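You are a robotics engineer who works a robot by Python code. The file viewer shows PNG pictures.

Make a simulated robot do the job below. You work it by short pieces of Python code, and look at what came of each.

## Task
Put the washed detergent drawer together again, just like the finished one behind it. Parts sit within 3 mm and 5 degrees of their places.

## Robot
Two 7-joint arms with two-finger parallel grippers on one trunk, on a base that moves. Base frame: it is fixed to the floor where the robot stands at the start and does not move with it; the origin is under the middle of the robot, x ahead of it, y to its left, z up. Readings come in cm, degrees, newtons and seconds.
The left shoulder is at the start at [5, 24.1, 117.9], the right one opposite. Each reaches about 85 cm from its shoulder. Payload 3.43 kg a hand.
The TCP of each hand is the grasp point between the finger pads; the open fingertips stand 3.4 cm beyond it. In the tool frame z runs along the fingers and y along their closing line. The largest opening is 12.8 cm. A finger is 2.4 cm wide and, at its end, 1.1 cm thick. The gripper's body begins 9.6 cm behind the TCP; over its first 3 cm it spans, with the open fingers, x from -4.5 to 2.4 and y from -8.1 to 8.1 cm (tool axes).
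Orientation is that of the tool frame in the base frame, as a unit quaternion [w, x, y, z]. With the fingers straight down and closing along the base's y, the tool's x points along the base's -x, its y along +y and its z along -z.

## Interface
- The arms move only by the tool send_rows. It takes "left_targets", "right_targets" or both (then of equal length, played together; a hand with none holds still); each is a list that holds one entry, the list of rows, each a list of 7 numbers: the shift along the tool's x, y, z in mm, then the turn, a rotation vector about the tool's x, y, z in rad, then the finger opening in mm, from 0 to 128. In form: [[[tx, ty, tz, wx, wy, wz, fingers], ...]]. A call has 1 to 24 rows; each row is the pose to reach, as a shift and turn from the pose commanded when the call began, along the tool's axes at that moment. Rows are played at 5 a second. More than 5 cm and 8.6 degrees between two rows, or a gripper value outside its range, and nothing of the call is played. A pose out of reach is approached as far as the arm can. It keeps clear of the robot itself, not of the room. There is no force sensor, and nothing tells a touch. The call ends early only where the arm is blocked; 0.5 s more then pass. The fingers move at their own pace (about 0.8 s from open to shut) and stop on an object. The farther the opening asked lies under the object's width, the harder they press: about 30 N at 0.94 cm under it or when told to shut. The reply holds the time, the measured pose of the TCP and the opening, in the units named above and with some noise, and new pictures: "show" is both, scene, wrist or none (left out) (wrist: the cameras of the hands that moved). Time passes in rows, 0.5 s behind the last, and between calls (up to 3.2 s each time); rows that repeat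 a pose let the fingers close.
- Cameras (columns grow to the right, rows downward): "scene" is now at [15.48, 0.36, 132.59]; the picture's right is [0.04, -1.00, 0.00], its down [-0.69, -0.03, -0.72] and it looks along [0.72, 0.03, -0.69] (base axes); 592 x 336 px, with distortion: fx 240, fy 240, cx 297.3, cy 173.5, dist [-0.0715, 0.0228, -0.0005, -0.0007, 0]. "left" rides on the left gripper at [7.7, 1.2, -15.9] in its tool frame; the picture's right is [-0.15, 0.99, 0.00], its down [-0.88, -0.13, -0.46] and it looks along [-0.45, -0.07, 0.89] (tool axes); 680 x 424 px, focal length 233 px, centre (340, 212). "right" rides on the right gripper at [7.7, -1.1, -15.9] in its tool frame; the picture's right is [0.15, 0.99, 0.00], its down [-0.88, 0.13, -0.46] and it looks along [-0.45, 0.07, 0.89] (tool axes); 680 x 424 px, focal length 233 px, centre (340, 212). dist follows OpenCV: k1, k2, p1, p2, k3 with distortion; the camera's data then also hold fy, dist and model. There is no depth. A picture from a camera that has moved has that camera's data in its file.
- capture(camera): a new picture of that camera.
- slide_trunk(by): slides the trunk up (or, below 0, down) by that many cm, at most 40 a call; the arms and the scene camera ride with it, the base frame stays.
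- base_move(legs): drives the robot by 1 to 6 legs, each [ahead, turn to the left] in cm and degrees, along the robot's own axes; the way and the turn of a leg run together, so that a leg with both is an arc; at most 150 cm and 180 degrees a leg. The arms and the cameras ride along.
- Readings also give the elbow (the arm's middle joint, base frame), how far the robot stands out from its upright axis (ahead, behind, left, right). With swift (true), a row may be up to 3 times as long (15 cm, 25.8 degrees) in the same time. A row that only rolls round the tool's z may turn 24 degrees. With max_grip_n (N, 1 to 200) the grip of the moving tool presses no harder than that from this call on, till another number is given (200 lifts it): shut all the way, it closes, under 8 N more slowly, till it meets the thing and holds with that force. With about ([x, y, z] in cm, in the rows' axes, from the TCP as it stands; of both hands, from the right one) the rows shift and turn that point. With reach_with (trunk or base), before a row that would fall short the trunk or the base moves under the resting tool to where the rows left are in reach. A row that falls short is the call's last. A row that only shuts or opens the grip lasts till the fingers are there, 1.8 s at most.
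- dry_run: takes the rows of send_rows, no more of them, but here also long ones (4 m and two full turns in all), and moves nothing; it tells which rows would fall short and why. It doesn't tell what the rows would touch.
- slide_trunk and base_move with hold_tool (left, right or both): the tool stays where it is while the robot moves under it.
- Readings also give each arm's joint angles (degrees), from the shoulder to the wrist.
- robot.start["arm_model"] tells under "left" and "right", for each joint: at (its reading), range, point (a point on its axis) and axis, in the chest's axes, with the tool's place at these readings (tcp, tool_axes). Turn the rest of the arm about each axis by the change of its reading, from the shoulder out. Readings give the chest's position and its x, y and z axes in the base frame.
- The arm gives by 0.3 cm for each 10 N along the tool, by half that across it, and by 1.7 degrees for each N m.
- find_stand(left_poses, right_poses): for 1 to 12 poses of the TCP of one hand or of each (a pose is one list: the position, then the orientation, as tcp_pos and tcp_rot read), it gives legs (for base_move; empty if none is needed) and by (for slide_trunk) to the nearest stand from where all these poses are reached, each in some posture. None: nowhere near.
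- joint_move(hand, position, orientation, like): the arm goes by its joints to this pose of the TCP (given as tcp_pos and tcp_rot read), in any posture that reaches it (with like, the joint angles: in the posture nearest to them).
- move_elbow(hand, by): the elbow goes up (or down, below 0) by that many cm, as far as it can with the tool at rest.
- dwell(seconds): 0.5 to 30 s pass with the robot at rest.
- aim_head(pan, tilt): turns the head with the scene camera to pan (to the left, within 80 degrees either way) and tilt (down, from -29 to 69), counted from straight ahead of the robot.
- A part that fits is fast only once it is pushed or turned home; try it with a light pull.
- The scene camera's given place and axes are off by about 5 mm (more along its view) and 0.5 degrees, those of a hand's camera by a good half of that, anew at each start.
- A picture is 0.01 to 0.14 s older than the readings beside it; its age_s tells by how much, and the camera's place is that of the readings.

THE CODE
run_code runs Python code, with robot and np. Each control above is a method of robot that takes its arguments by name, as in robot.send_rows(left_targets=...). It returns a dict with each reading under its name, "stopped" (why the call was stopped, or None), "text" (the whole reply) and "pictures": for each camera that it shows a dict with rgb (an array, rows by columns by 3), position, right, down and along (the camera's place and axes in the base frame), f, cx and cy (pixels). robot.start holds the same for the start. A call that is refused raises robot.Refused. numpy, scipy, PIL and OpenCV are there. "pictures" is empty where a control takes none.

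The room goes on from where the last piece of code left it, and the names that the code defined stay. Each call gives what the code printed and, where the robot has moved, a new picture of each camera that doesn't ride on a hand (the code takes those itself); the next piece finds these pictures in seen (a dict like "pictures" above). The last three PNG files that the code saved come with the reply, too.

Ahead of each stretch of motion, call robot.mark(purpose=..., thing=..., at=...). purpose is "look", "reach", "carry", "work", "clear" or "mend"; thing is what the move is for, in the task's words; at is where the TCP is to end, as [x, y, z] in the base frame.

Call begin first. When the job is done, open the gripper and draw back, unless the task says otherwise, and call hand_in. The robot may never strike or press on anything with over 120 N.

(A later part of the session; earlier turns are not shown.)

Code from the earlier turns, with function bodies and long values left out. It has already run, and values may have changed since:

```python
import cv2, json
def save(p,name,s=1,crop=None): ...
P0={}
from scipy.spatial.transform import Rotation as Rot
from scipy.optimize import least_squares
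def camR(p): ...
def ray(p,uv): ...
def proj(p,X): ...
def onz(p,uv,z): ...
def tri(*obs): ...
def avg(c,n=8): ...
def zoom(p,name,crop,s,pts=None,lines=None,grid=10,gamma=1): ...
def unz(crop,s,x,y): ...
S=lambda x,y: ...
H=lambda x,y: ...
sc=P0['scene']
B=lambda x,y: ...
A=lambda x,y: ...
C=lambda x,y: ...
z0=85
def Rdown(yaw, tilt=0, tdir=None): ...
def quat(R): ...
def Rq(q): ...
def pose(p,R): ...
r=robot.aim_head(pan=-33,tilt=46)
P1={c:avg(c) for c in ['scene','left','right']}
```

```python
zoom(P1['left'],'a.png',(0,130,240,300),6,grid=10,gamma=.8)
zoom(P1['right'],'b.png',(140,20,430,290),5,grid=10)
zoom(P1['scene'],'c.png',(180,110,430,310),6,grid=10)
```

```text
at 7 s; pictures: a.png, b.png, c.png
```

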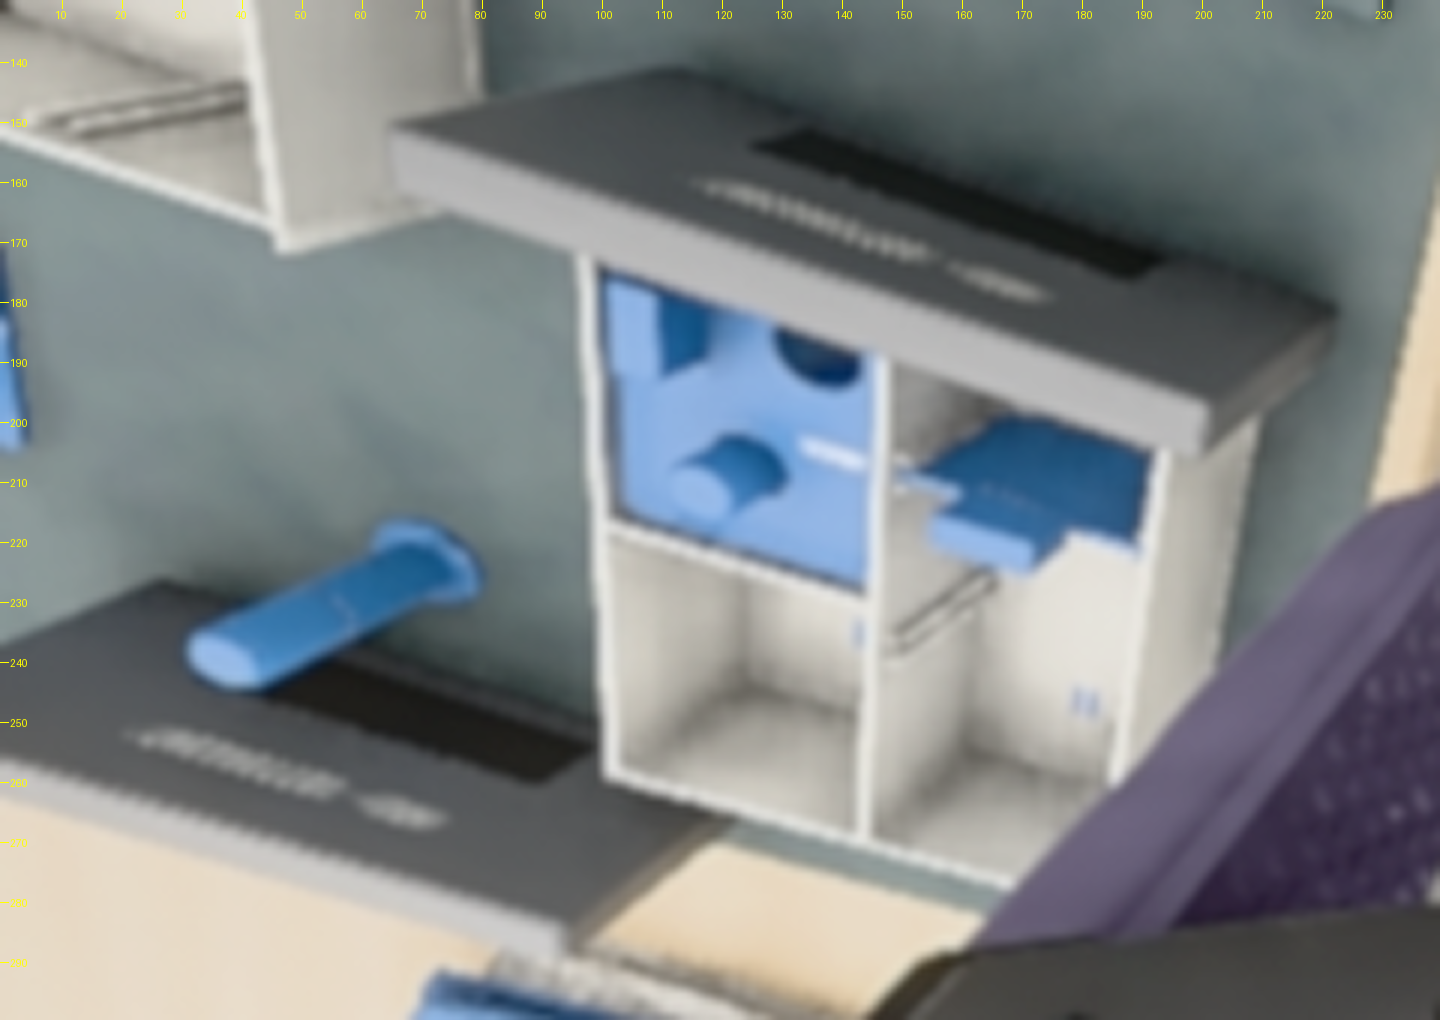

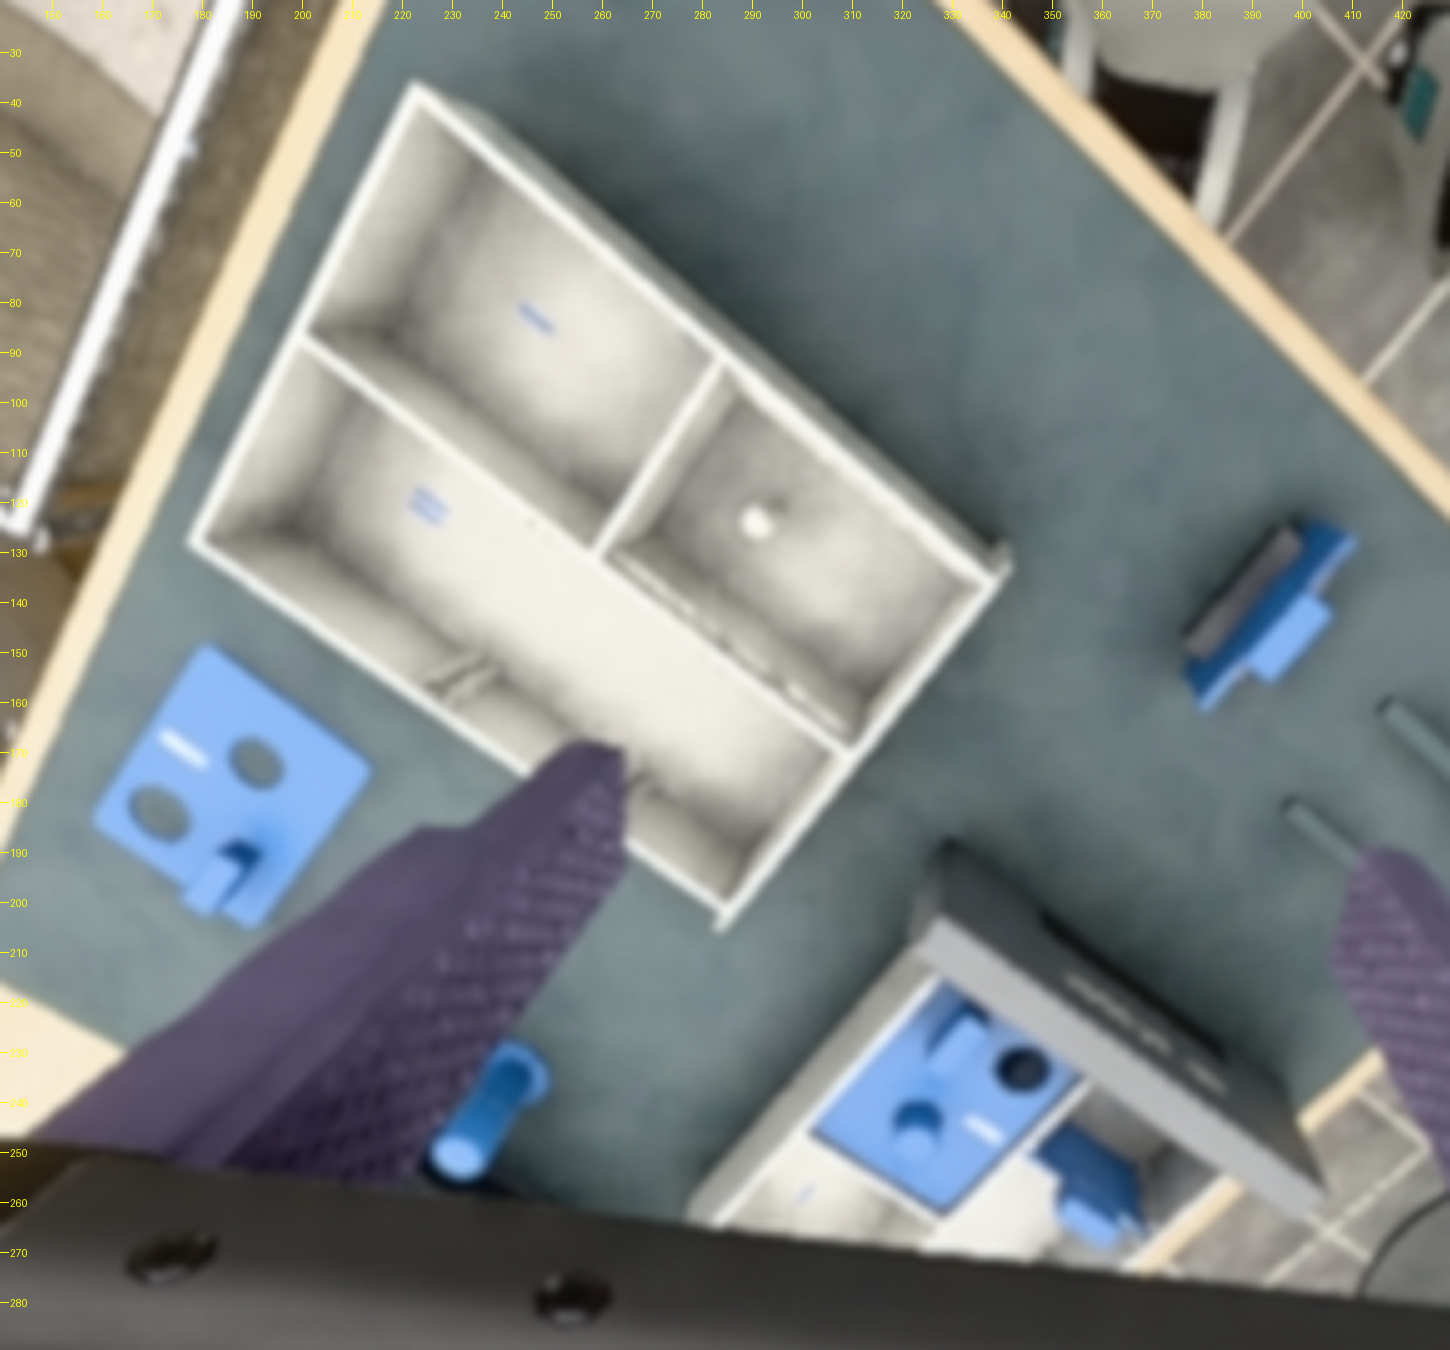

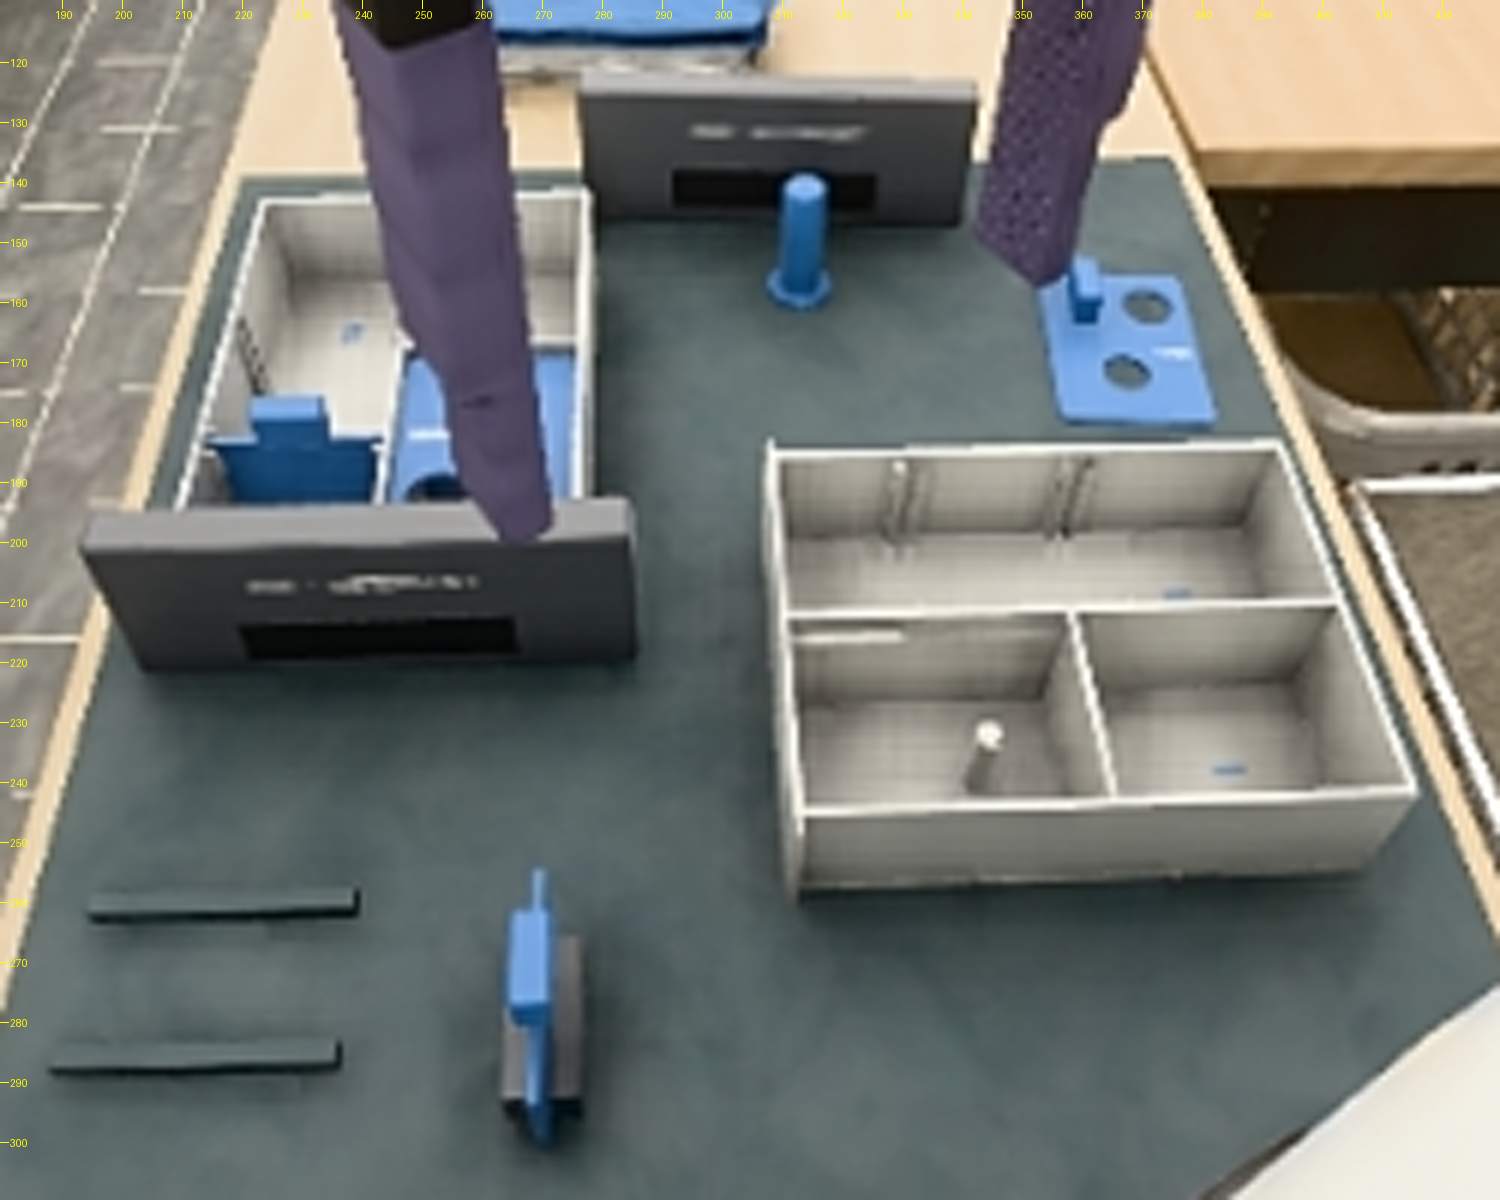

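```python
r1=lambda x,y:(P1['right'],unz((140,20),5,x,y))
s1=lambda x,y:(P1['scene'],unz((180,110),6,x,y))
l1=lambda x,y:(P1['left'],unz((0,130),6,x,y))
pts={
'rr':[r1(415,92),s1(1412,790)],'rm':[r1(300,338),s1(1338,603)],'rl':[r1(195,542),s1(1278,445)],
'cr':[r1(725,355),s1(1115,797)],'cm':[r1(598,552),s1(1073,611)],
'fr':[r1(993,585),s1(800,810)],'fm':[r1(850,755),s1(785,617)],'fl':[r1(728,912),s1(772,456),l1(275,232)],
'post':[r1(757,522),s1(988,733)],
'tubetop':[r1(458,1157),s1(805,187),l1(222,660)],
'tubebase':[r1(513,1075),s1(799,286),l1(428,562)],
'pl_hole':[r1(257,763),s1(1127,371)],'pl_hole2':[r1(160,813),s1(1147,305)],
'pl_c1':[r1(207,642),s1(1216,420)],'pl_c2':[r1(373,770),s1(1060,418)],'pl_c3':[r1(90,820),s1(1175,277)],
'divtab':[r1(1292,637),s1(530,957)],
'F_divtab':[r1(1088,1222),s1(287,407),l1(985,541)],
'F_tube':[r1(914,1143),l1(703,492)],
'F_hole2':[r1(1022,1070),l1(818,352)],
'F_tab':[r1(957,1045),l1(634,332)],
'F_cm':[r1(943,1222),l1(872,598)],'F_cr':[r1(805,1132),l1(603,523)],
'F_panTR_front':[r1(938,917),l1(390,123),s1(636,533)],'F_panTL_front':[r1(1330,1197),l1(1210,402),s1(80,549)],
'F_panTR_back':[r1(915,950),l1(397,190),s1(628,498)],'F_panTL_back':[r1(1307,1222),l1(1203,455),s1(92,512)],
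'F_panBR':[r1(952,838),l1(680,67),s1(636,658)],
'panTL':[l1(568,930),s1(580,92)],'panBL':[l1(737,822),s1(582,226)],'panBR':[l1(162,578),s1(962,226)],
}
X={}
for k,o in pts.items():
    X[k],e=tri(*o); print(k,X[k],np.array(e).ravel())
```

```text
rr [ 48.82 -14.75  88.29] [-0. -0. -0. -0.]
rm [ 56.14 -17.39  88.24] [-0.3 -0.3 -0.2 -0. ]
rl [ 63.23 -19.87  88.72] [-0.1 -0.1 -0.1 -0. ]
cr [52.28 -4.9  88.98] [0.1 0.2 0.2 0. ]
cm [59.05 -7.36 89.34] [0.1 0.1 0.1 0. ]
fr [55.9   4.88 88.8 ] [0.1 0.2 0.2 0.1]
fm [63.1   2.12 88.64] [0.3 0.7 0.5 0.3]
fl [69.18 -0.15 90.64] [ 1.6 -0.3  1.2 -1.2  1.6 -0. ]
post [56.96 -3.14 86.81] [0.2 0.4 0.4 0.1]
tubetop [82.42 -7.52 91.63] [ 1.2 -0.1  0.8 -0.3  0.4  0.4]
tubebase [82.52 -7.59 85.58] [ 1.3 -0.3  0.9 -0.6  0.5  0.3]
pl_hole [ 72.6  -19.88  84.17] [0.  0.1 0.  0. ]
pl_hole2 [ 76.03 -23.35  84.25] [0.2 0.2 0.2 0. ]
pl_c1 [ 68.33 -21.87  84.26] [0.1 0.1 0.  0. ]
pl_c2 [ 71.82 -15.91  83.3 ] [0.1 0.2 0.1 0. ]
pl_c3 [ 77.49 -26.16  83.94] [0.3 0.3 0.3 0.1]
divtab [54.06 14.58 89.73] [0.2 0.4 0.4 0.2]
F_divtab [77.04 16.66 91.93] [ 1.7  0.3  1.9 -0.1  0.7  0.8]
F_tube [76.02  8.73 91.48] [ 0.1 -0.2 -0.1  0.3]
F_hole2 [72.36 11.9  89.86] [ 0.3 -0.6 -0.1  0.7]
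F_tab [71.19  8.88 91.61] [ 0.1 -0.2 -0.1  0.3]
F_cm [80.12 11.23 90.37] [ 0.2 -0.5 -0.2  0.6]
F_cr [77.57  4.67 90.69] [-0.  0.  0. -0.]
F_panTR_front [65.71  6.67 92.94] [ 1.5 -0.9  0.8  1.4  1.  -0.5]
F_panTL_front [72.   24.57 92.93] [ 2.2  0.1  0.9  1.2  2.4 -0.2]
F_panTR_back [67.18  6.35 93.09] [ 1.6 -0.2  1.2  0.6  1.4 -0.7]
F_panTL_back [73.4  24.12 93.06] [1.4 0.4 0.6 0.7 1.7 0. ]
F_panBR [65.77  6.9  85.26] [ 1.5 -0.8  0.8  1.2  1.1 -0.7]
panTL [90.96  0.5  93.32] [ 0.1 -0.2 -0.  -0.1]
panBL [90.97  0.89 86.62] [ 3.  -4.8 -0.2 -3.5]
panBR [ 83.44 -16.79  85.64] [ 0.2 -0.2  0.  -0.2]
at 7 s; pictures: none, as the robot has not moved
```

```python
from scipy.spatial.transform import Slerp
last={'r':r}
def cur(h='right'):
    r=last['r']; return np.array(r[h+'_tcp_pos'],float),Rq(r[h+'_tcp_rot'])
def rows_for(wps,g0,h='right',step=4.0,astep=7.5,ease=True,nmin=2,smooth=0):
    # wps: list of (pos,R,grip). straight segments, optional rounded corners, eased timing
    p0,R0=cur(h); P=[p0]+[np.array(w[0],float) for w in wps]; Rs=[R0]+[w[1] for w in wps]; G=[g0]+[w[2] for w in wps]
    c=[0]
    for i in range(1,len(P)):
        a=np.degrees(Rot.from_matrix(Rs[i-1].T@Rs[i]).magnitude())
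        c.append(c[-1]+max(np.linalg.norm(P[i]-P[i-1])/step,a/astep,1e-3))
    c=np.array(c); sl=Slerp(c,Rot.from_matrix(Rs))
    n=max(nmin,int(np.ceil(c[-1]+(1.0 if ease else 0))))
    w=np.ones(n)
    if ease and n>2: w[0]=w[-1]=.5
    s=np.cumsum(w)/w.sum()*c[-1]; s[-1]=c[-1]
    P=np.array(P); f=lambda t:np.array([np.interp(t,c,P[:,k]) for k in range(3)])
    rows=[]
    for t in s:
        d=min(smooth,t,c[-1]-t)
        p=np.mean([f(x) for x in np.linspace(t-d,t+d,9)],0)
        R=sl(min(t,c[-1])).as_matrix()
        rows.append([float(x) for x in list(R0.T@(p-p0)*10)+list(Rot.from_matrix(R0.T@R).as_rotvec())+[np.interp(t,c,G)]])
    return rows
grip={'right':128,'left':128}
def go(wps,h='right',dry=False,hold=0,**k):
    kw={x:k.pop(x) for x in ['max_grip_n'] if x in k}
    rows=rows_for(wps,grip[h],h,**k); rows+= [rows[-1]]*hold
    if dry: 
        print(len(rows),robot.dry_run(**{h+'_targets':[rows]})['text']); return
    r=robot.send_rows(**{h+'_targets':[rows]},**kw); last['r']=r; grip[h]=wps[-1][2]
    p,R=cur(h)
    print('t',r['time'],'rows',len(rows),'stopped',r['stopped'],'tcp',p,'err',p-wps[-1][0],'rot err',np.degrees(Rot.from_matrix(R@wps[-1][1].T).as_rotvec()),'open',r[h+'_opening'],'j',r[h+'_joint angles'],'chest z',r['chest position'][2])
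    return r
def snap(c='right',n=8):
    rs=[robot.capture(camera=c) for i in range(n)]
    ps=[x['pictures'][c] for x in rs]
    p=dict(ps[-1]); p['f32']=np.mean([q['rgb'].astype(np.float32) for q in ps],0); p['rgb']=p['f32'].round().astype(np.uint8)
    for k in ['position','right','down','along']: p[k]=np.mean([q[k] for q in ps],0)
    p['cam']=c
    if 'right_tcp_pos' in rs[-1]:
        for h in ['left','right']:
            p[h+'_p']=np.mean([x[h+'_tcp_pos'] for x in rs],0); p[h+'_R']=Rot.from_matrix([Rq(x[h+'_tcp_rot']) for x in rs]).mean().as_matrix(); p[h+'_o']=np.mean([x[h+'_opening'] for x in rs])
    return p
t=robot.capture(camera='right'); print(t.keys())
P1={c:snap(c) for c in ['scene','left','right']}
for c in P0: P0[c]['cam']=c; P0[c]['f32']=P0[c]['rgb'].astype(np.float32)
go([([66,-3,103],Rdown(-8),90),([82.5,-7.5,98],Rdown(-22),45),([82.5,-7.5,93],Rdown(-22),45)],dry=True)
robot.mark(purpose='reach',thing='siphon tube',at=[82.5,-7.5,93])
go([([65,-3,103],Rdown(-8),100)])
V2=snap(); zoom(V2,'a.png',(120,0,560,290),3,grid=20)
```

```text
dict_keys(['stopped', 'text', 'taken', 'pictures'])
11 every row is in reach
t 8.4 rows 5 stopped None tcp [ 64.96  -3.06 102.96] err [-0.04 -0.06 -0.04] rot err [-0.1   0.24 -0.02] open 9.99 j [102.0, 65.4, -87.1, 117.7, -78.7, 100.0, -107.5] chest z 117.84
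at 8 s; pictures: scene, a.png
```

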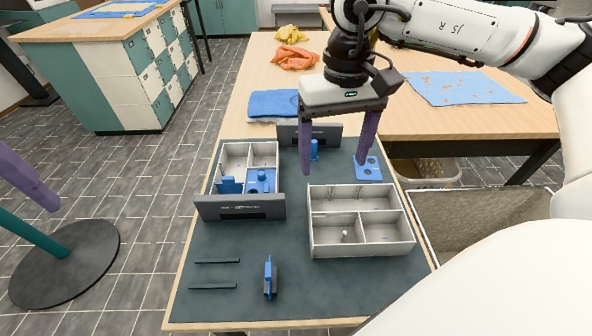

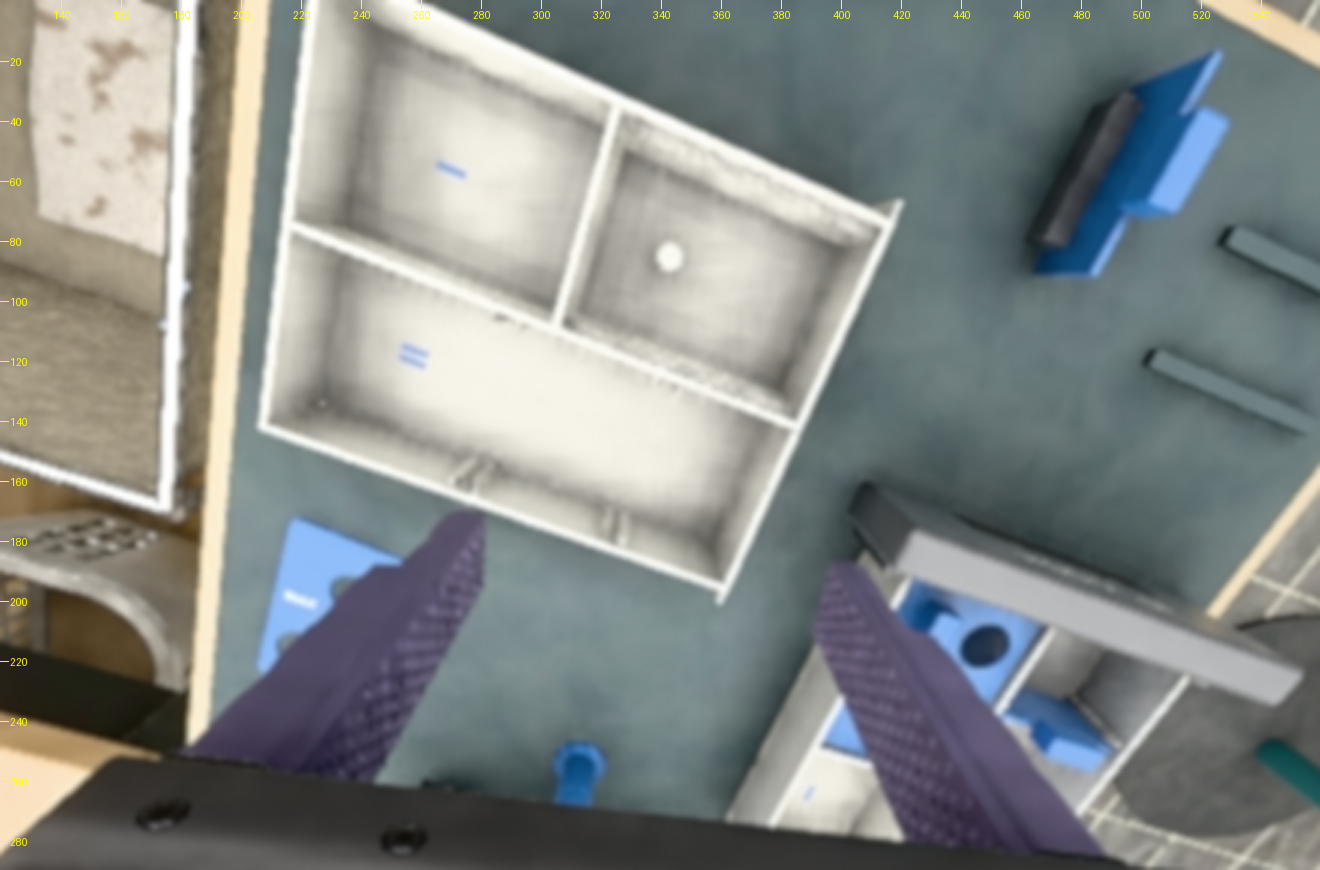

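```python
def snap(c='right',n=10):
    ps=[robot.capture(camera=c)['pictures'][c] for i in range(n)]
    p=dict(ps[-1]); p['f32']=np.mean([q['rgb'].astype(np.float32) for q in ps],0); p['rgb']=p['f32'].round().astype(np.uint8)
    for k in ['position','right','down','along']: p[k]=np.mean([q[k] for q in ps],0)
    p['cam']=c; p['rd']={k:v for k,v in last['r'].items() if k not in('pictures','text')}
    p['sd']=np.std([q['position'] for q in ps],0)
    return p
V2=snap(); S2=snap('scene'); print(V2['sd'],V2['position'])
def mount(p,h='right'):
    t=np.array(p['rd'][h+'_tcp_pos']); R=Rq(p['rd'][h+'_tcp_rot'])
    return R.T@(p['position']-t), camR(p)@R
print(*mount(V2))
go([([82.3,-7.5,98],Rdown(-22),50)])
V3=snap(); S3=snap('scene'); print(*mount(V3)); zoom(V3,'a.png',(60,0,620,290),2.5,grid=20)
```

```text
[0. 0. 0.] [ 57.29  -3.33 118.88]
[  7.62  -1.37 -15.89] [[ 0.15  0.99 -0.  ]
 [-0.88  0.13 -0.45]
 [-0.45  0.07  0.89]]
t 10.1 rows 6 stopped None tcp [82.46 -7.34 97.99] err [ 0.16  0.16 -0.01] rot err [0.16 0.2  0.1 ] open 5.01 j [94.1, 49.7, -90.1, 72.6, -88.1, 93.7, -124.1] chest z 118.17
[  7.6   -1.29 -15.95] [[ 0.15  0.99  0.  ]
 [-0.88  0.13 -0.46]
 [-0.45  0.07  0.89]]
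at 11 s; pictures: scene, a.png
```

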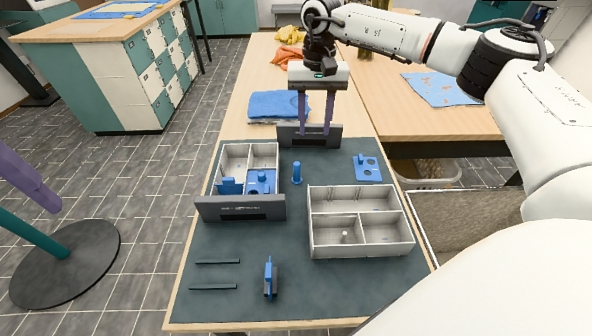

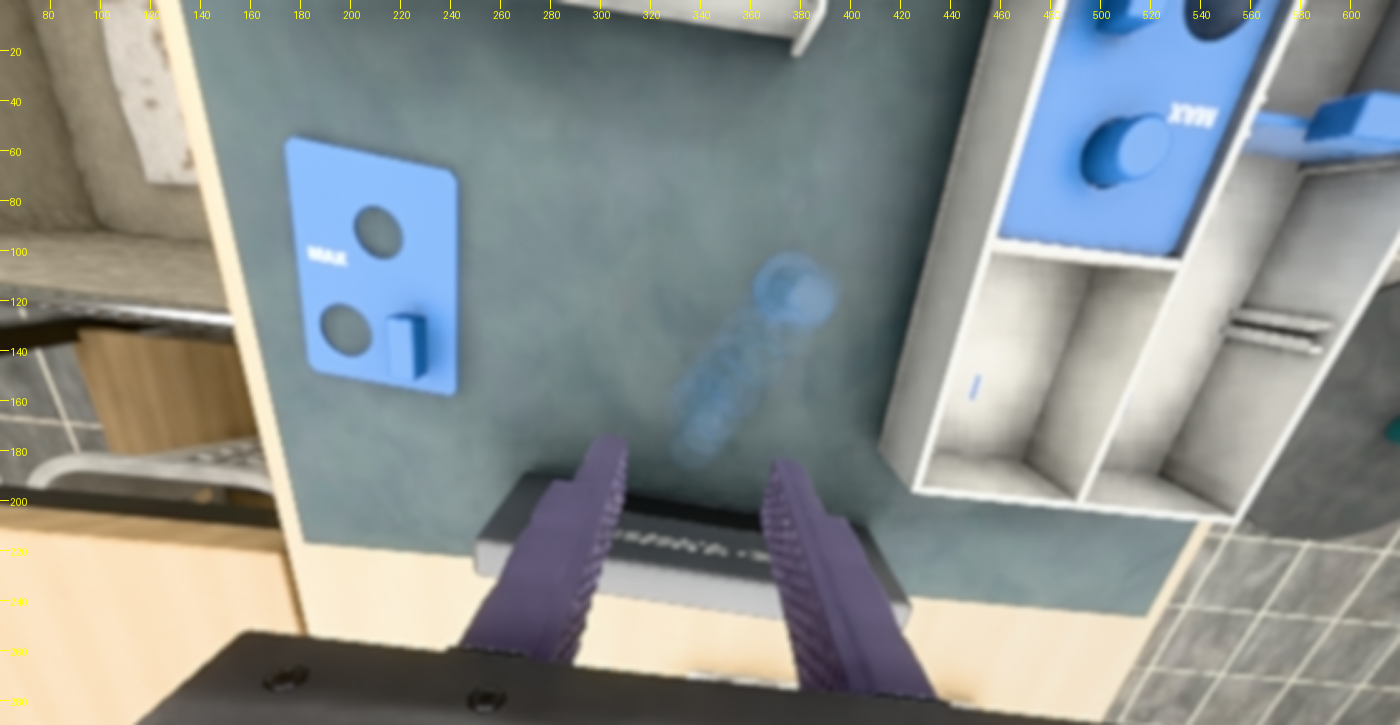

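```python
V3old=V3
V3=snap(); S3=snap('scene'); print(V3['sd'],V3['position'],V3old['position']); zoom(V3,'a.png',(140,0,620,290),3,grid=20)
zoom(S3,'b.png',(180,110,430,310),6,grid=10)
print(robot.capture(camera='right')['text'], robot.capture(camera='right')['taken'])
```

```text
[0. 0. 0.] [ 74.95  -5.7  113.97] [ 74.98  -5.75 113.97]
taken
at 11 s; pictures: a.png, b.png
```

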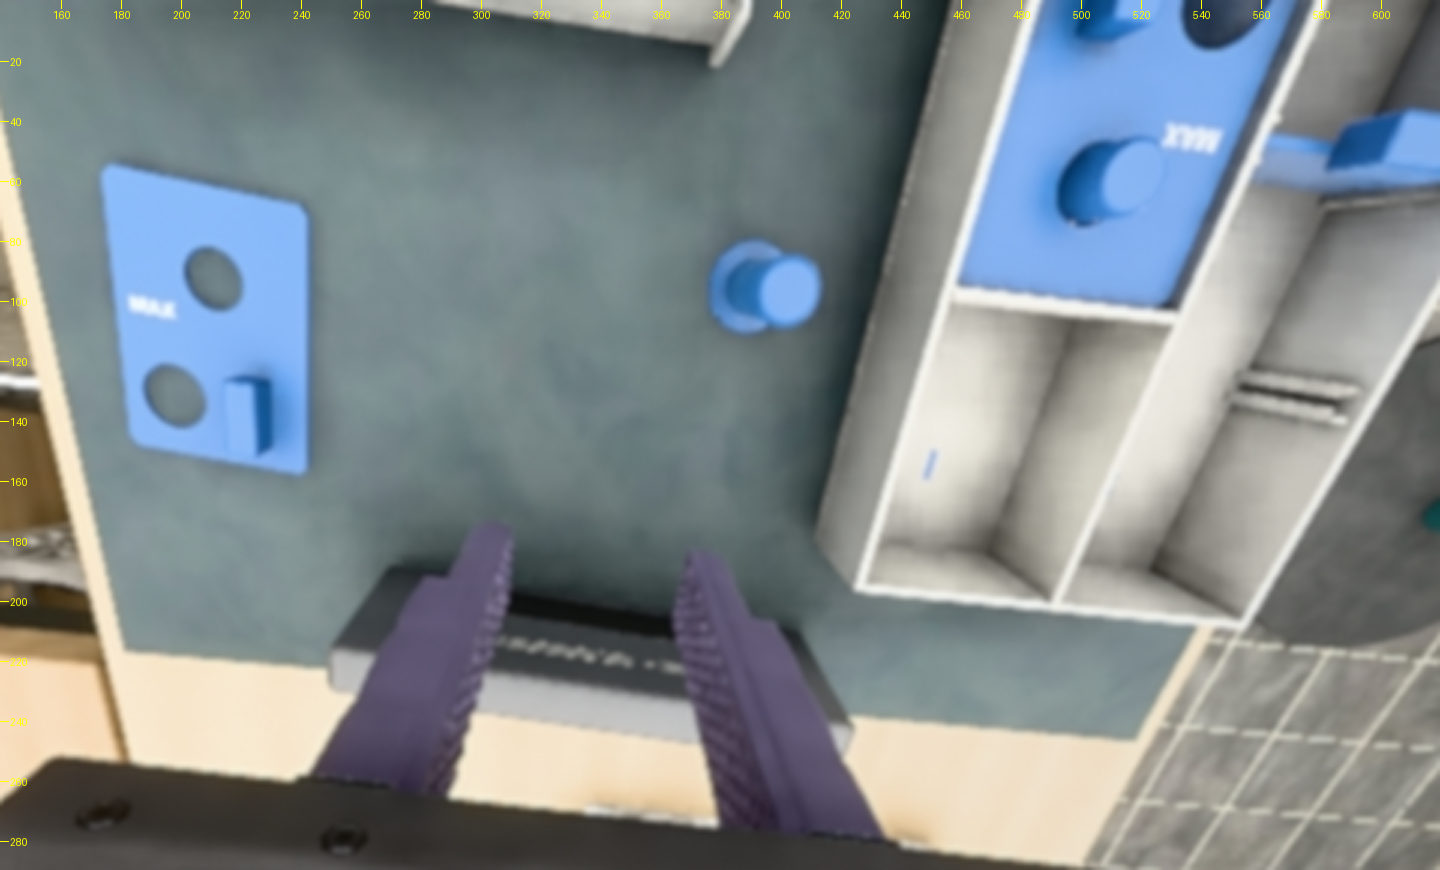

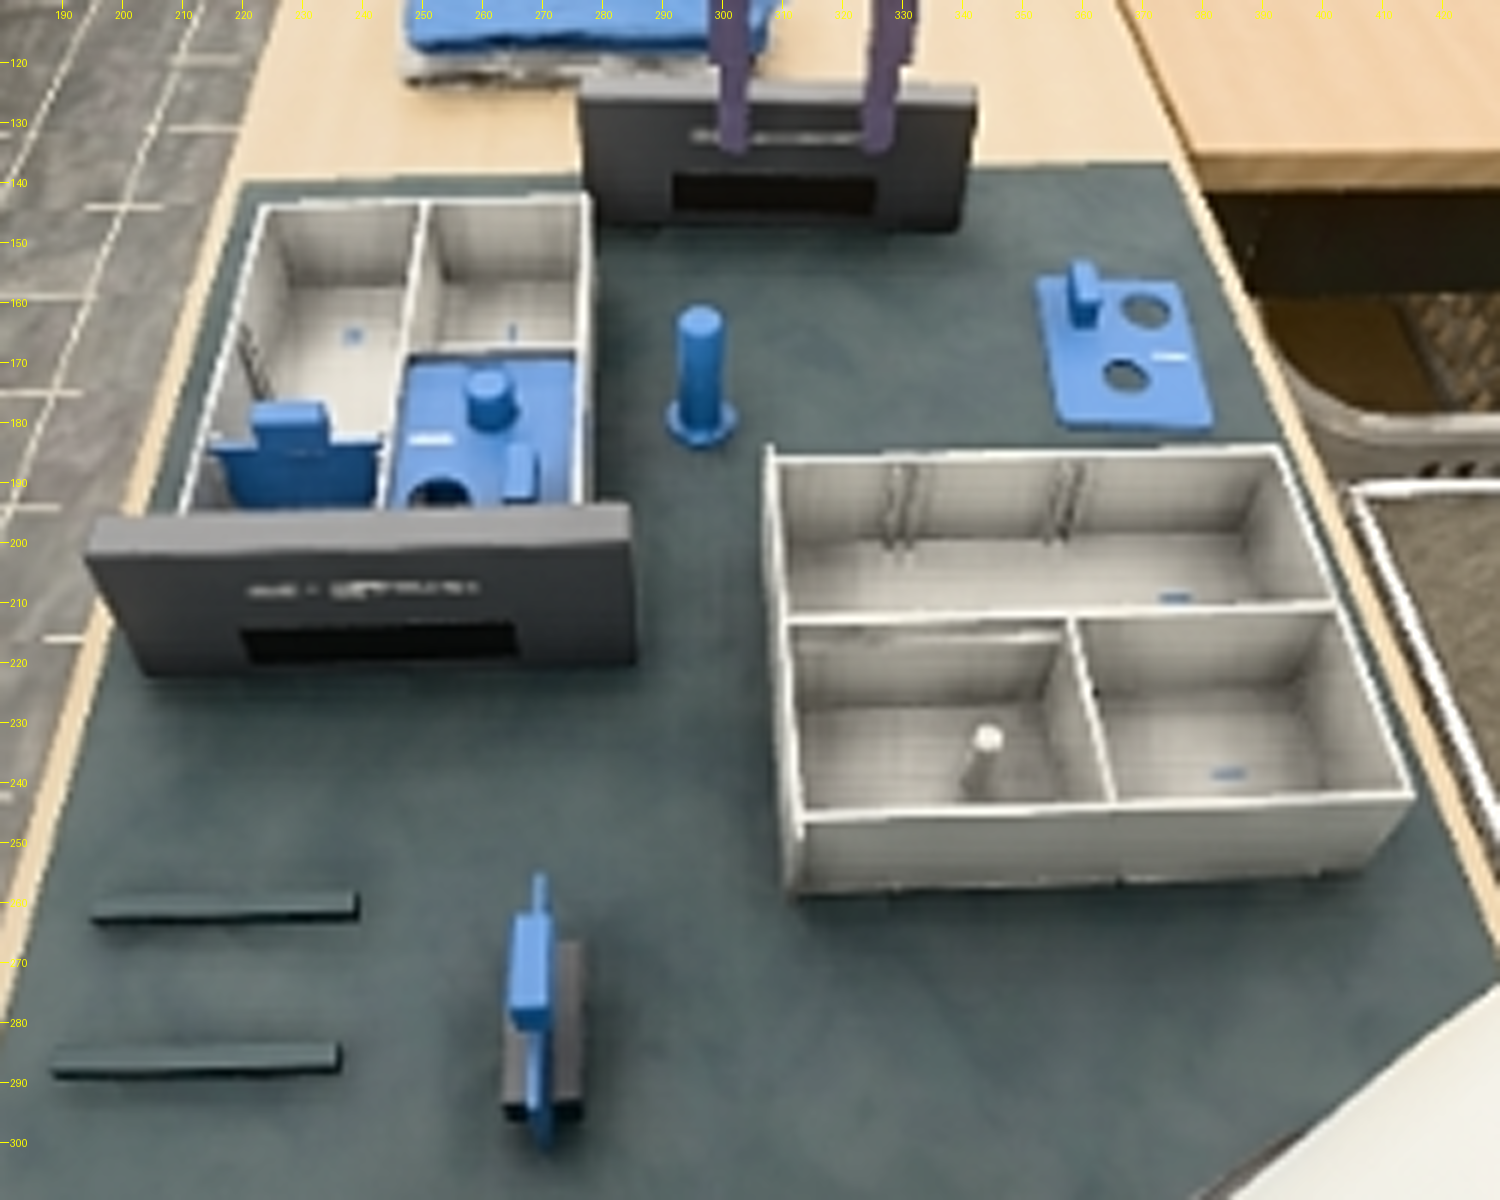

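```python
from scipy.ndimage import map_coordinates
from scipy.special import ndtr
VW={'s0':P0['scene'],'l0':P0['left'],'r0':P0['right'],'s1':P1['scene'],'l1':P1['left'],'r1':P1['right'],'r2':V2,'s2':S2,'r3':V3,'s3':S3}
PR={}; PV={}
def par(n,v,s=None): PV[n]=float(v); PR[n]=(float(v),s)
for c,st,sr in [('scene',.5,.5),('left',.3,.3),('right',.3,.3)]:
    for k in 'xyz': par(c+'_t'+k,0,st); par(c+'_r'+k,0,sr)
def addview(n,p,st=.03,sr=.04):
    VW[n]=p; p['R0']=camR(p)
    for k in 'xyz': par(n+'_t'+k,0,st); par(n+'_r'+k,0,sr)
for n in list(VW): addview(n,VW[n],*((.1,.1) if n[1]=='0' else (.03,.04)))
def cam(n,v=None):
    v=v or PV; p=VW[n]; c=p['cam']
    t=np.array([v[c+'_t'+k]+v[n+'_t'+k] for k in 'xyz']); w=np.radians([v[c+'_r'+k]+v[n+'_r'+k] for k in 'xyz'])
    R=cv2.Rodrigues(w)[0]@p['R0']; q=dict(p); q['position']=p['position']+p['R0'].T@t; q['right'],q['down'],q['along']=R; q['R']=R
    return q
_camR=camR
def camR(p):
    if 'R' in p: return p['R']
    M=np.array([p['right'],p['down'],p['along']]); u,s,vt=np.linalg.svd(M); return u@vt
def fr(v,o):
    x,y,t=v[o+'x'],v[o+'y'],np.radians(v[o+'t']); c,s=np.cos(t),np.sin(t)
    return lambda a,b,z:np.array([x+c*a-s*b,y+s*a+c*b,z])
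par('Ex',62.6);par('Ey',2.3);par('Et',-110);par('Fx',70.3);par('Fy',15.2);par('Ft',-19.5)
par('L',20);par('W',14.6);par('mb',0);par('ca',10);par('zr',90.7);par('z0',85.4)
par('pa',7);par('pb',-3.6);par('pz',89)
def DP(o,k):
    def f(v):
        F=fr(v,o); a={'f':0,'c':v['ca'],'r':v['L']}[k[0]]; b={'r':-v['W']/2,'m':v['mb'],'l':v['W']/2}[k[1]]
        return F(a,b,v['zr'])
    return f
post=lambda v:fr(v,'E')(v['pa'],v['pb'],v['pz'])
PO=[]
def pob(f,*obs):
    for n,uv in obs: PO.append((f,n,np.array(uv,float)))
r1=lambda x,y:('r1',unz((140,20),5,x,y)); s1=lambda x,y:('s1',unz((180,110),6,x,y)); s3=lambda x,y:('s3',unz((180,110),6,x,y)); l1=lambda x,y:('l1',unz((0,130),6,x,y))
r2=lambda x,y:('r2',unz((120,0),3,x,y)); r3=lambda x,y:('r3',unz((140,0),3,x,y))
s0=lambda x,y:('s0',B(x,y)); s0a=lambda x,y:('s0',A(x,y)); l0=lambda x,y:('l0',C(x,y))
pob(DP('E','rr'),r1(415,92),s1(1412,790),s0(822,1040),l0(77,240))
pob(DP('E','rm'),r1(300,338),s1(1338,603),r2(292,226),s0(868,832),l0(112,433))
pob(DP('E','rl'),r1(195,542),s1(1278,445),r2(263,428),s0(922,668),l0(140,595))
pob(DP('E','cr'),r1(725,355),s1(1115,797),r2(617,100),s0(445,922),l0(383,302))
pob(DP('E','cm'),r1(598,552),s1(1073,611),r2(557,324),s0(520,742),l0(388,473))
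pob(DP('E','fr'),r1(993,585),s1(800,810),r2(892,223),s0(82,815))
pob(DP('E','fm'),r1(850,755),s1(785,617),r2(797,426),s0(192,645))
pob(DP('E','fl'),r1(728,912),s1(772,456),l1(278,232),r2(725,588),r3(724,46),s0(286,495),l0(661,676))
pob(post,r1(757,522),s1(988,733),r2(669,256),s0(365,840))
pob(DP('F','cm'),r1(943,1222),l1(872,598),r3(1180,317),s3(405,349),s0a(662,385))
pob(DP('F','cr'),r1(805,1132),l1(603,523),r3(952,295),s3(580,346),s0a(915,445))
pob(DP('F','rr'),l1(608,772),r3(860,585),s3(585,196),s0a(1048,268))
pob(DP('F','rm'),l1(865,840),r3(1056,600),s3(426,202),s0a(803,220))
pob(DP('F','rl'),r3(1246,623),s3(264,208),s0a(582,175))
def freept(name,*obs):
    X,_=tri(*[(cam(n),uv) for n,uv in obs])
    for k,x in zip('xyz',X): par(name+k,x)
    pob(lambda v:np.array([v[name+k] for k in 'xyz']),*obs)
freept('h1',r1(257,763),s1(1127,371),r3(213,278),s0(843,585))
freept('h2',r1(160,813),s1(1147,305),r3(174,395),s0(925,525))
freept('Fh2',r1(1022,1070),l1(818,352),r2(985,645))
freept('Ftube',r1(914,1143),l1(703,492),r3(1133,172),s3(489,383))
LO=[];CO=[]
def resid(v,parts=False):
    cs={}; out=[]
    def C_(n):
        if n not in cs: cs[n]=cam(n,v)
        return cs[n]
    for f,n,uv in PO: out.append((proj(C_(n),f(v))[0]-uv)/POS)
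    for f,n,xy,sg,nm in LO:
        c=C_(n); a,b=(np.array(f(v))-c['position'])@c['R'].T; l=np.cross(a,b); l/=np.hypot(l[0],l[1])
        out.append((xy@l)*c['f']/sg)
    for f,n,xy,sg,nm in CO:
        c=C_(n); cen,rad=f(v); d=xy@c['R']; t=(cen[2]-c['position'][2])/d[:,2]; Q=c['position']+d*t[:,None]
        out.append((np.linalg.norm(Q-cen,axis=1)-rad)/t*c['f']/sg)
    return out if parts else np.concatenate(out)
POS=.5
def solve(names=None,show=None):
    names=names or list(PV); x0=np.array([PV[n] for n in names])
    pi=[i for i,n in enumerate(names) if PR[n][1]]; pm=np.array([PR[names[i]][0] for i in pi]); ps=np.array([PR[names[i]][1] for i in pi])
    def fn(x):
        v=dict(PV); v.update(zip(names,x)); e=resid(v); e=np.sign(e)*np.sqrt(8*np.log1p(e*e/8))
        return np.concatenate([e,(x[pi]-pm)/ps,(x-x0)*1e-2])
    s=least_squares(fn,x0,method='lm',max_nfev=len(x0)*12); PV.update(zip(names,map(float,s.x)))
    sd=np.sqrt(np.diag(np.linalg.pinv(s.jac.T@s.jac))); SD.update(zip(names,sd))
    print('rms',np.sqrt(np.mean(resid(PV)**2)))
    print('  '.join(f'{n}={PV[n]:.2f}±{SD[n]:.2f}' for n in (show or names) if n.split('_')[0] not in VW))
SD={}
solve()
```

```text
rms 3.979576465877984
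scene_tx=0.05±0.23  scene_rx=0.06±0.19  scene_ty=-0.17±0.24  scene_ry=-0.06±0.19  scene_tz=0.61±0.21  scene_rz=0.31±0.17  left_tx=-0.11±0.21  left_rx=-0.09±0.20  left_ty=0.13±0.21  left_ry=-0.24±0.21  left_tz=0.08±0.22  left_rz=-0.00±0.17  right_tx=0.43±0.15  right_rx=0.15±0.16  right_ty=-0.04±0.18  right_ry=0.03±0.13  right_tz=-0.18±0.20  right_rz=-0.07±0.15  Ex=62.31±0.15  Ey=2.56±0.14  Et=-110.19±0.17  Fx=70.72±0.17  Fy=15.16±0.17  Ft=-19.39±0.22  L=19.63±0.07  W=14.74±0.06  mb=-0.10±0.03  ca=10.00±0.05  zr=90.63±0.24  z0=85.40±100.00  pa=6.82±0.05  pb=-3.81±0.05  pz=88.84±0.28  h1x=71.72±0.14  h1y=-18.83±0.14  h1z=85.68±0.27  h2x=75.06±0.14  h2y=-22.22±0.15  h2z=85.71±0.28  Fh2x=72.27±0.17  Fh2y=12.34±0.17  Fh2z=90.06±0.25  Ftubex=75.83±0.16  Ftubey=9.24±0.16  Ftubez=91.74±0.23
at 11 s; pictures: none, as the robot has not moved
```

```python
for (f,n,uv),e in zip(list(PO),resid(PV,True)):
    if np.abs(e).max()>2: print(n,uv,e*POS,f(PV))
def norm_xy(p,uv):
    uv=np.array(uv,float).reshape(-1,2)
    if 'dist' in p:
        K=np.array([[p['f'],0,p['cx']],[0,p['fy'],p['cy']],[0,0,1]])
        xy=cv2.undistortPoints(uv[:,None,:],K,np.array(p['dist'],float))[:,0]
    else: xy=(uv-[p['cx'],p['cy']])/p['f']
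    return np.c_[xy,np.ones(len(xy))]
def prof(p,uv,nrm,s):
    q=uv[:,None,:]+s[None,:,None]*nrm[:,None,:]
    return np.stack([map_coordinates(p['f32'][...,k],[q[...,1],q[...,0]],order=1,mode='nearest') for k in range(3)],-1)
c=cam('r2'); a,b=DP('E','fr')(PV),DP('E','fm')(PV)
import matplotlib; matplotlib.use('Agg'); import matplotlib.pyplot as plt
fig,ax=plt.subplots(3,3,figsize=(14,10))
for i,n in enumerate(['r2','r1','s3']):
  for j,(k1,k2) in enumerate([('fm','fl'),('rl','fl'),('cr','cm')]):
    c=cam(n); a,b=DP('E',k1)(PV),DP('E',k2)(PV); t=np.linspace(.15,.35,20)[:,None]; uv=proj(c,a+(b-a)*t); d=uv[-1]-uv[0]; d/=np.linalg.norm(d); nr=np.tile([-d[1],d[0]],(20,1)); s=np.arange(-6,6.01,.25)
    ax[i,j].plot(s,prof(c,uv,nr,s).mean(0)); ax[i,j].grid(); ax[i,j].set_title(n+k1+k2)
plt.savefig('a.png')
```

```text
r1 [199.6  87.2] [-0.12 -1.27] [ 55.45 -15.83  90.63]
r2 [217.  75.] [-0.61 -1.3 ] [ 55.45 -15.83  90.63]
r2 [207.33 142.33] [ 1.12 -0.12] [ 62.45 -18.4   90.63]
r1 [259.2 130. ] [-1.01  0.97] [58.77 -6.79 90.63]
r2 [305.33 107.67] [-0.66  1.21] [58.77 -6.79 90.63]
r2 [417.  74.] [-1.02  0.52] [55.4   5.1  90.63]
r3 [381.  15.] [  8.38 -22.84] [69.22  0.02 90.63]
l1 [144.92 229.25] [0.14 1.27] [80.11 11.75 90.63]
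r3 [457.  98.] [-0.88 -1.69] [77.7   4.89 90.63]
l1 [100.92 258.25] [ 1.69 -0.13] [86.78  1.7  90.63]
r3 [491.67 199.67] [-0.52  1.04] [89.2   8.56 90.63]
Traceback (most recent call last):
  File "code12", line 15, in <module>
    import matplotlib; matplotlib.use('Agg'); import matplotlib.pyplot as plt
    ^^^^^^^^^^^^^^^^^
ModuleNotFoundError: No module named 'matplotlib'
at 11 s; pictures: none, as the robot has not moved
```

```python
PO[:]=[o for o in PO if not(o[1]=='r3' and abs(o[2][0]-381)<1)]
def fit_ridge(y,s,w,sig):
    best=None
    for c in np.arange(-2.5,2.51,.05):
        p1=ndtr((s-c+w/2)/sig); p2=ndtr((s-c-w/2)/sig); m=np.abs(s-c)<w/2+2.6*sig
        Am=np.c_[1-p1,p1-p2,p2][m]; co,*_=np.linalg.lstsq(Am,y[m],rcond=None); e=np.mean((Am@co-y[m])**2)
        if co[1]>max(co[0],co[2])+12 and (best is None or e<best[0]): best=(e,c,co)
    return best
for n in ['r2','r1','s3','r3','l1']:
  for o,k1,k2 in [('E','fm','fl'),('E','rl','fl'),('E','cr','cm')] if n not in('r3','l1') else [('F','rr','cr'),('F','rr','rm')]:
    c=cam(n); a,b=DP(o,k1)(PV),DP(o,k2)(PV); t=np.linspace(.15,.35,20)[:,None]; uv=proj(c,a+(b-a)*t); d=uv[-1]-uv[0]; d/=np.linalg.norm(d); nr=np.tile([-d[1],d[0]],(20,1)); s=np.arange(-6,6.01,.5)
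    print(n,k1,k2,prof(c,uv,nr,s).mean(0)[:,1].round().astype(int))
```

```text
r2 fm fl [109 108 108 107 107 110 118 134 158 185 209 227 235 234 227 216 204 194 187 183 180 178 175 172 168]
r2 rl fl [193 196 199 201 202 204 207 211 217 225 234 239 238 230 213 190 165 144 131 125 124 124 124 125 125]
r2 cr cm [155 165 174 181 187 190 195 202 211 223 233 241 243 241 232 218 202 187 176 171 169 170 171 173 174]
r1 fm fl [107 106 105 105 104 105 111 126 148 176 203 222 232 233 227 218 207 198 189 181 175 171 170 171 174]
r1 rl fl [191 194 196 199 201 202 205 208 214 221 230 235 234 224 206 183 161 146 137 135 135 136 137 138 138]
r1 cr cm [169 177 183 188 192 196 200 207 216 227 235 240 240 234 224 213 204 198 195 194 194 195 195 196 197]
s3 fm fl [ 85  83  80  77  75  89 112 135 153 171 193 202 197 169 135 121 121 123 123 123 125 127 128 128 127]
s3 rl fl [163 167 169 170 171 173 173 173 172 171 195 226 198 146 115 101 102 104 104 101 115 136 151 167 173]
s3 cr cm [133 139 144 148 150 153 155 158 163 176 198 218 217 195 169 153 150 152 155 156 157 157 159 161 162]
r3 rr cr [152 153 153 154 156 163 175 192 210 225 235 237 233 223 210 197 186 179 176 175 174 174 173 173 173]
r3 rr rm [196 199 201 202 202 203 203 203 204 207 213 221 229 235 235 230 216 197 175 154 140 132 129 128 128]
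l1 rr cr [ 48  49  50  51  54  67  87 121 155 184 206 211 211 201 190 184 179 177 175 174 172 170 168 166 163]
l1 rr rm [142 146 150 154 158 161 163 166 168 174 182 191 197 193 177 147 113  82  61  53  51  53  55  56  58]
at 11 s; pictures: none, as the robot has not moved
```

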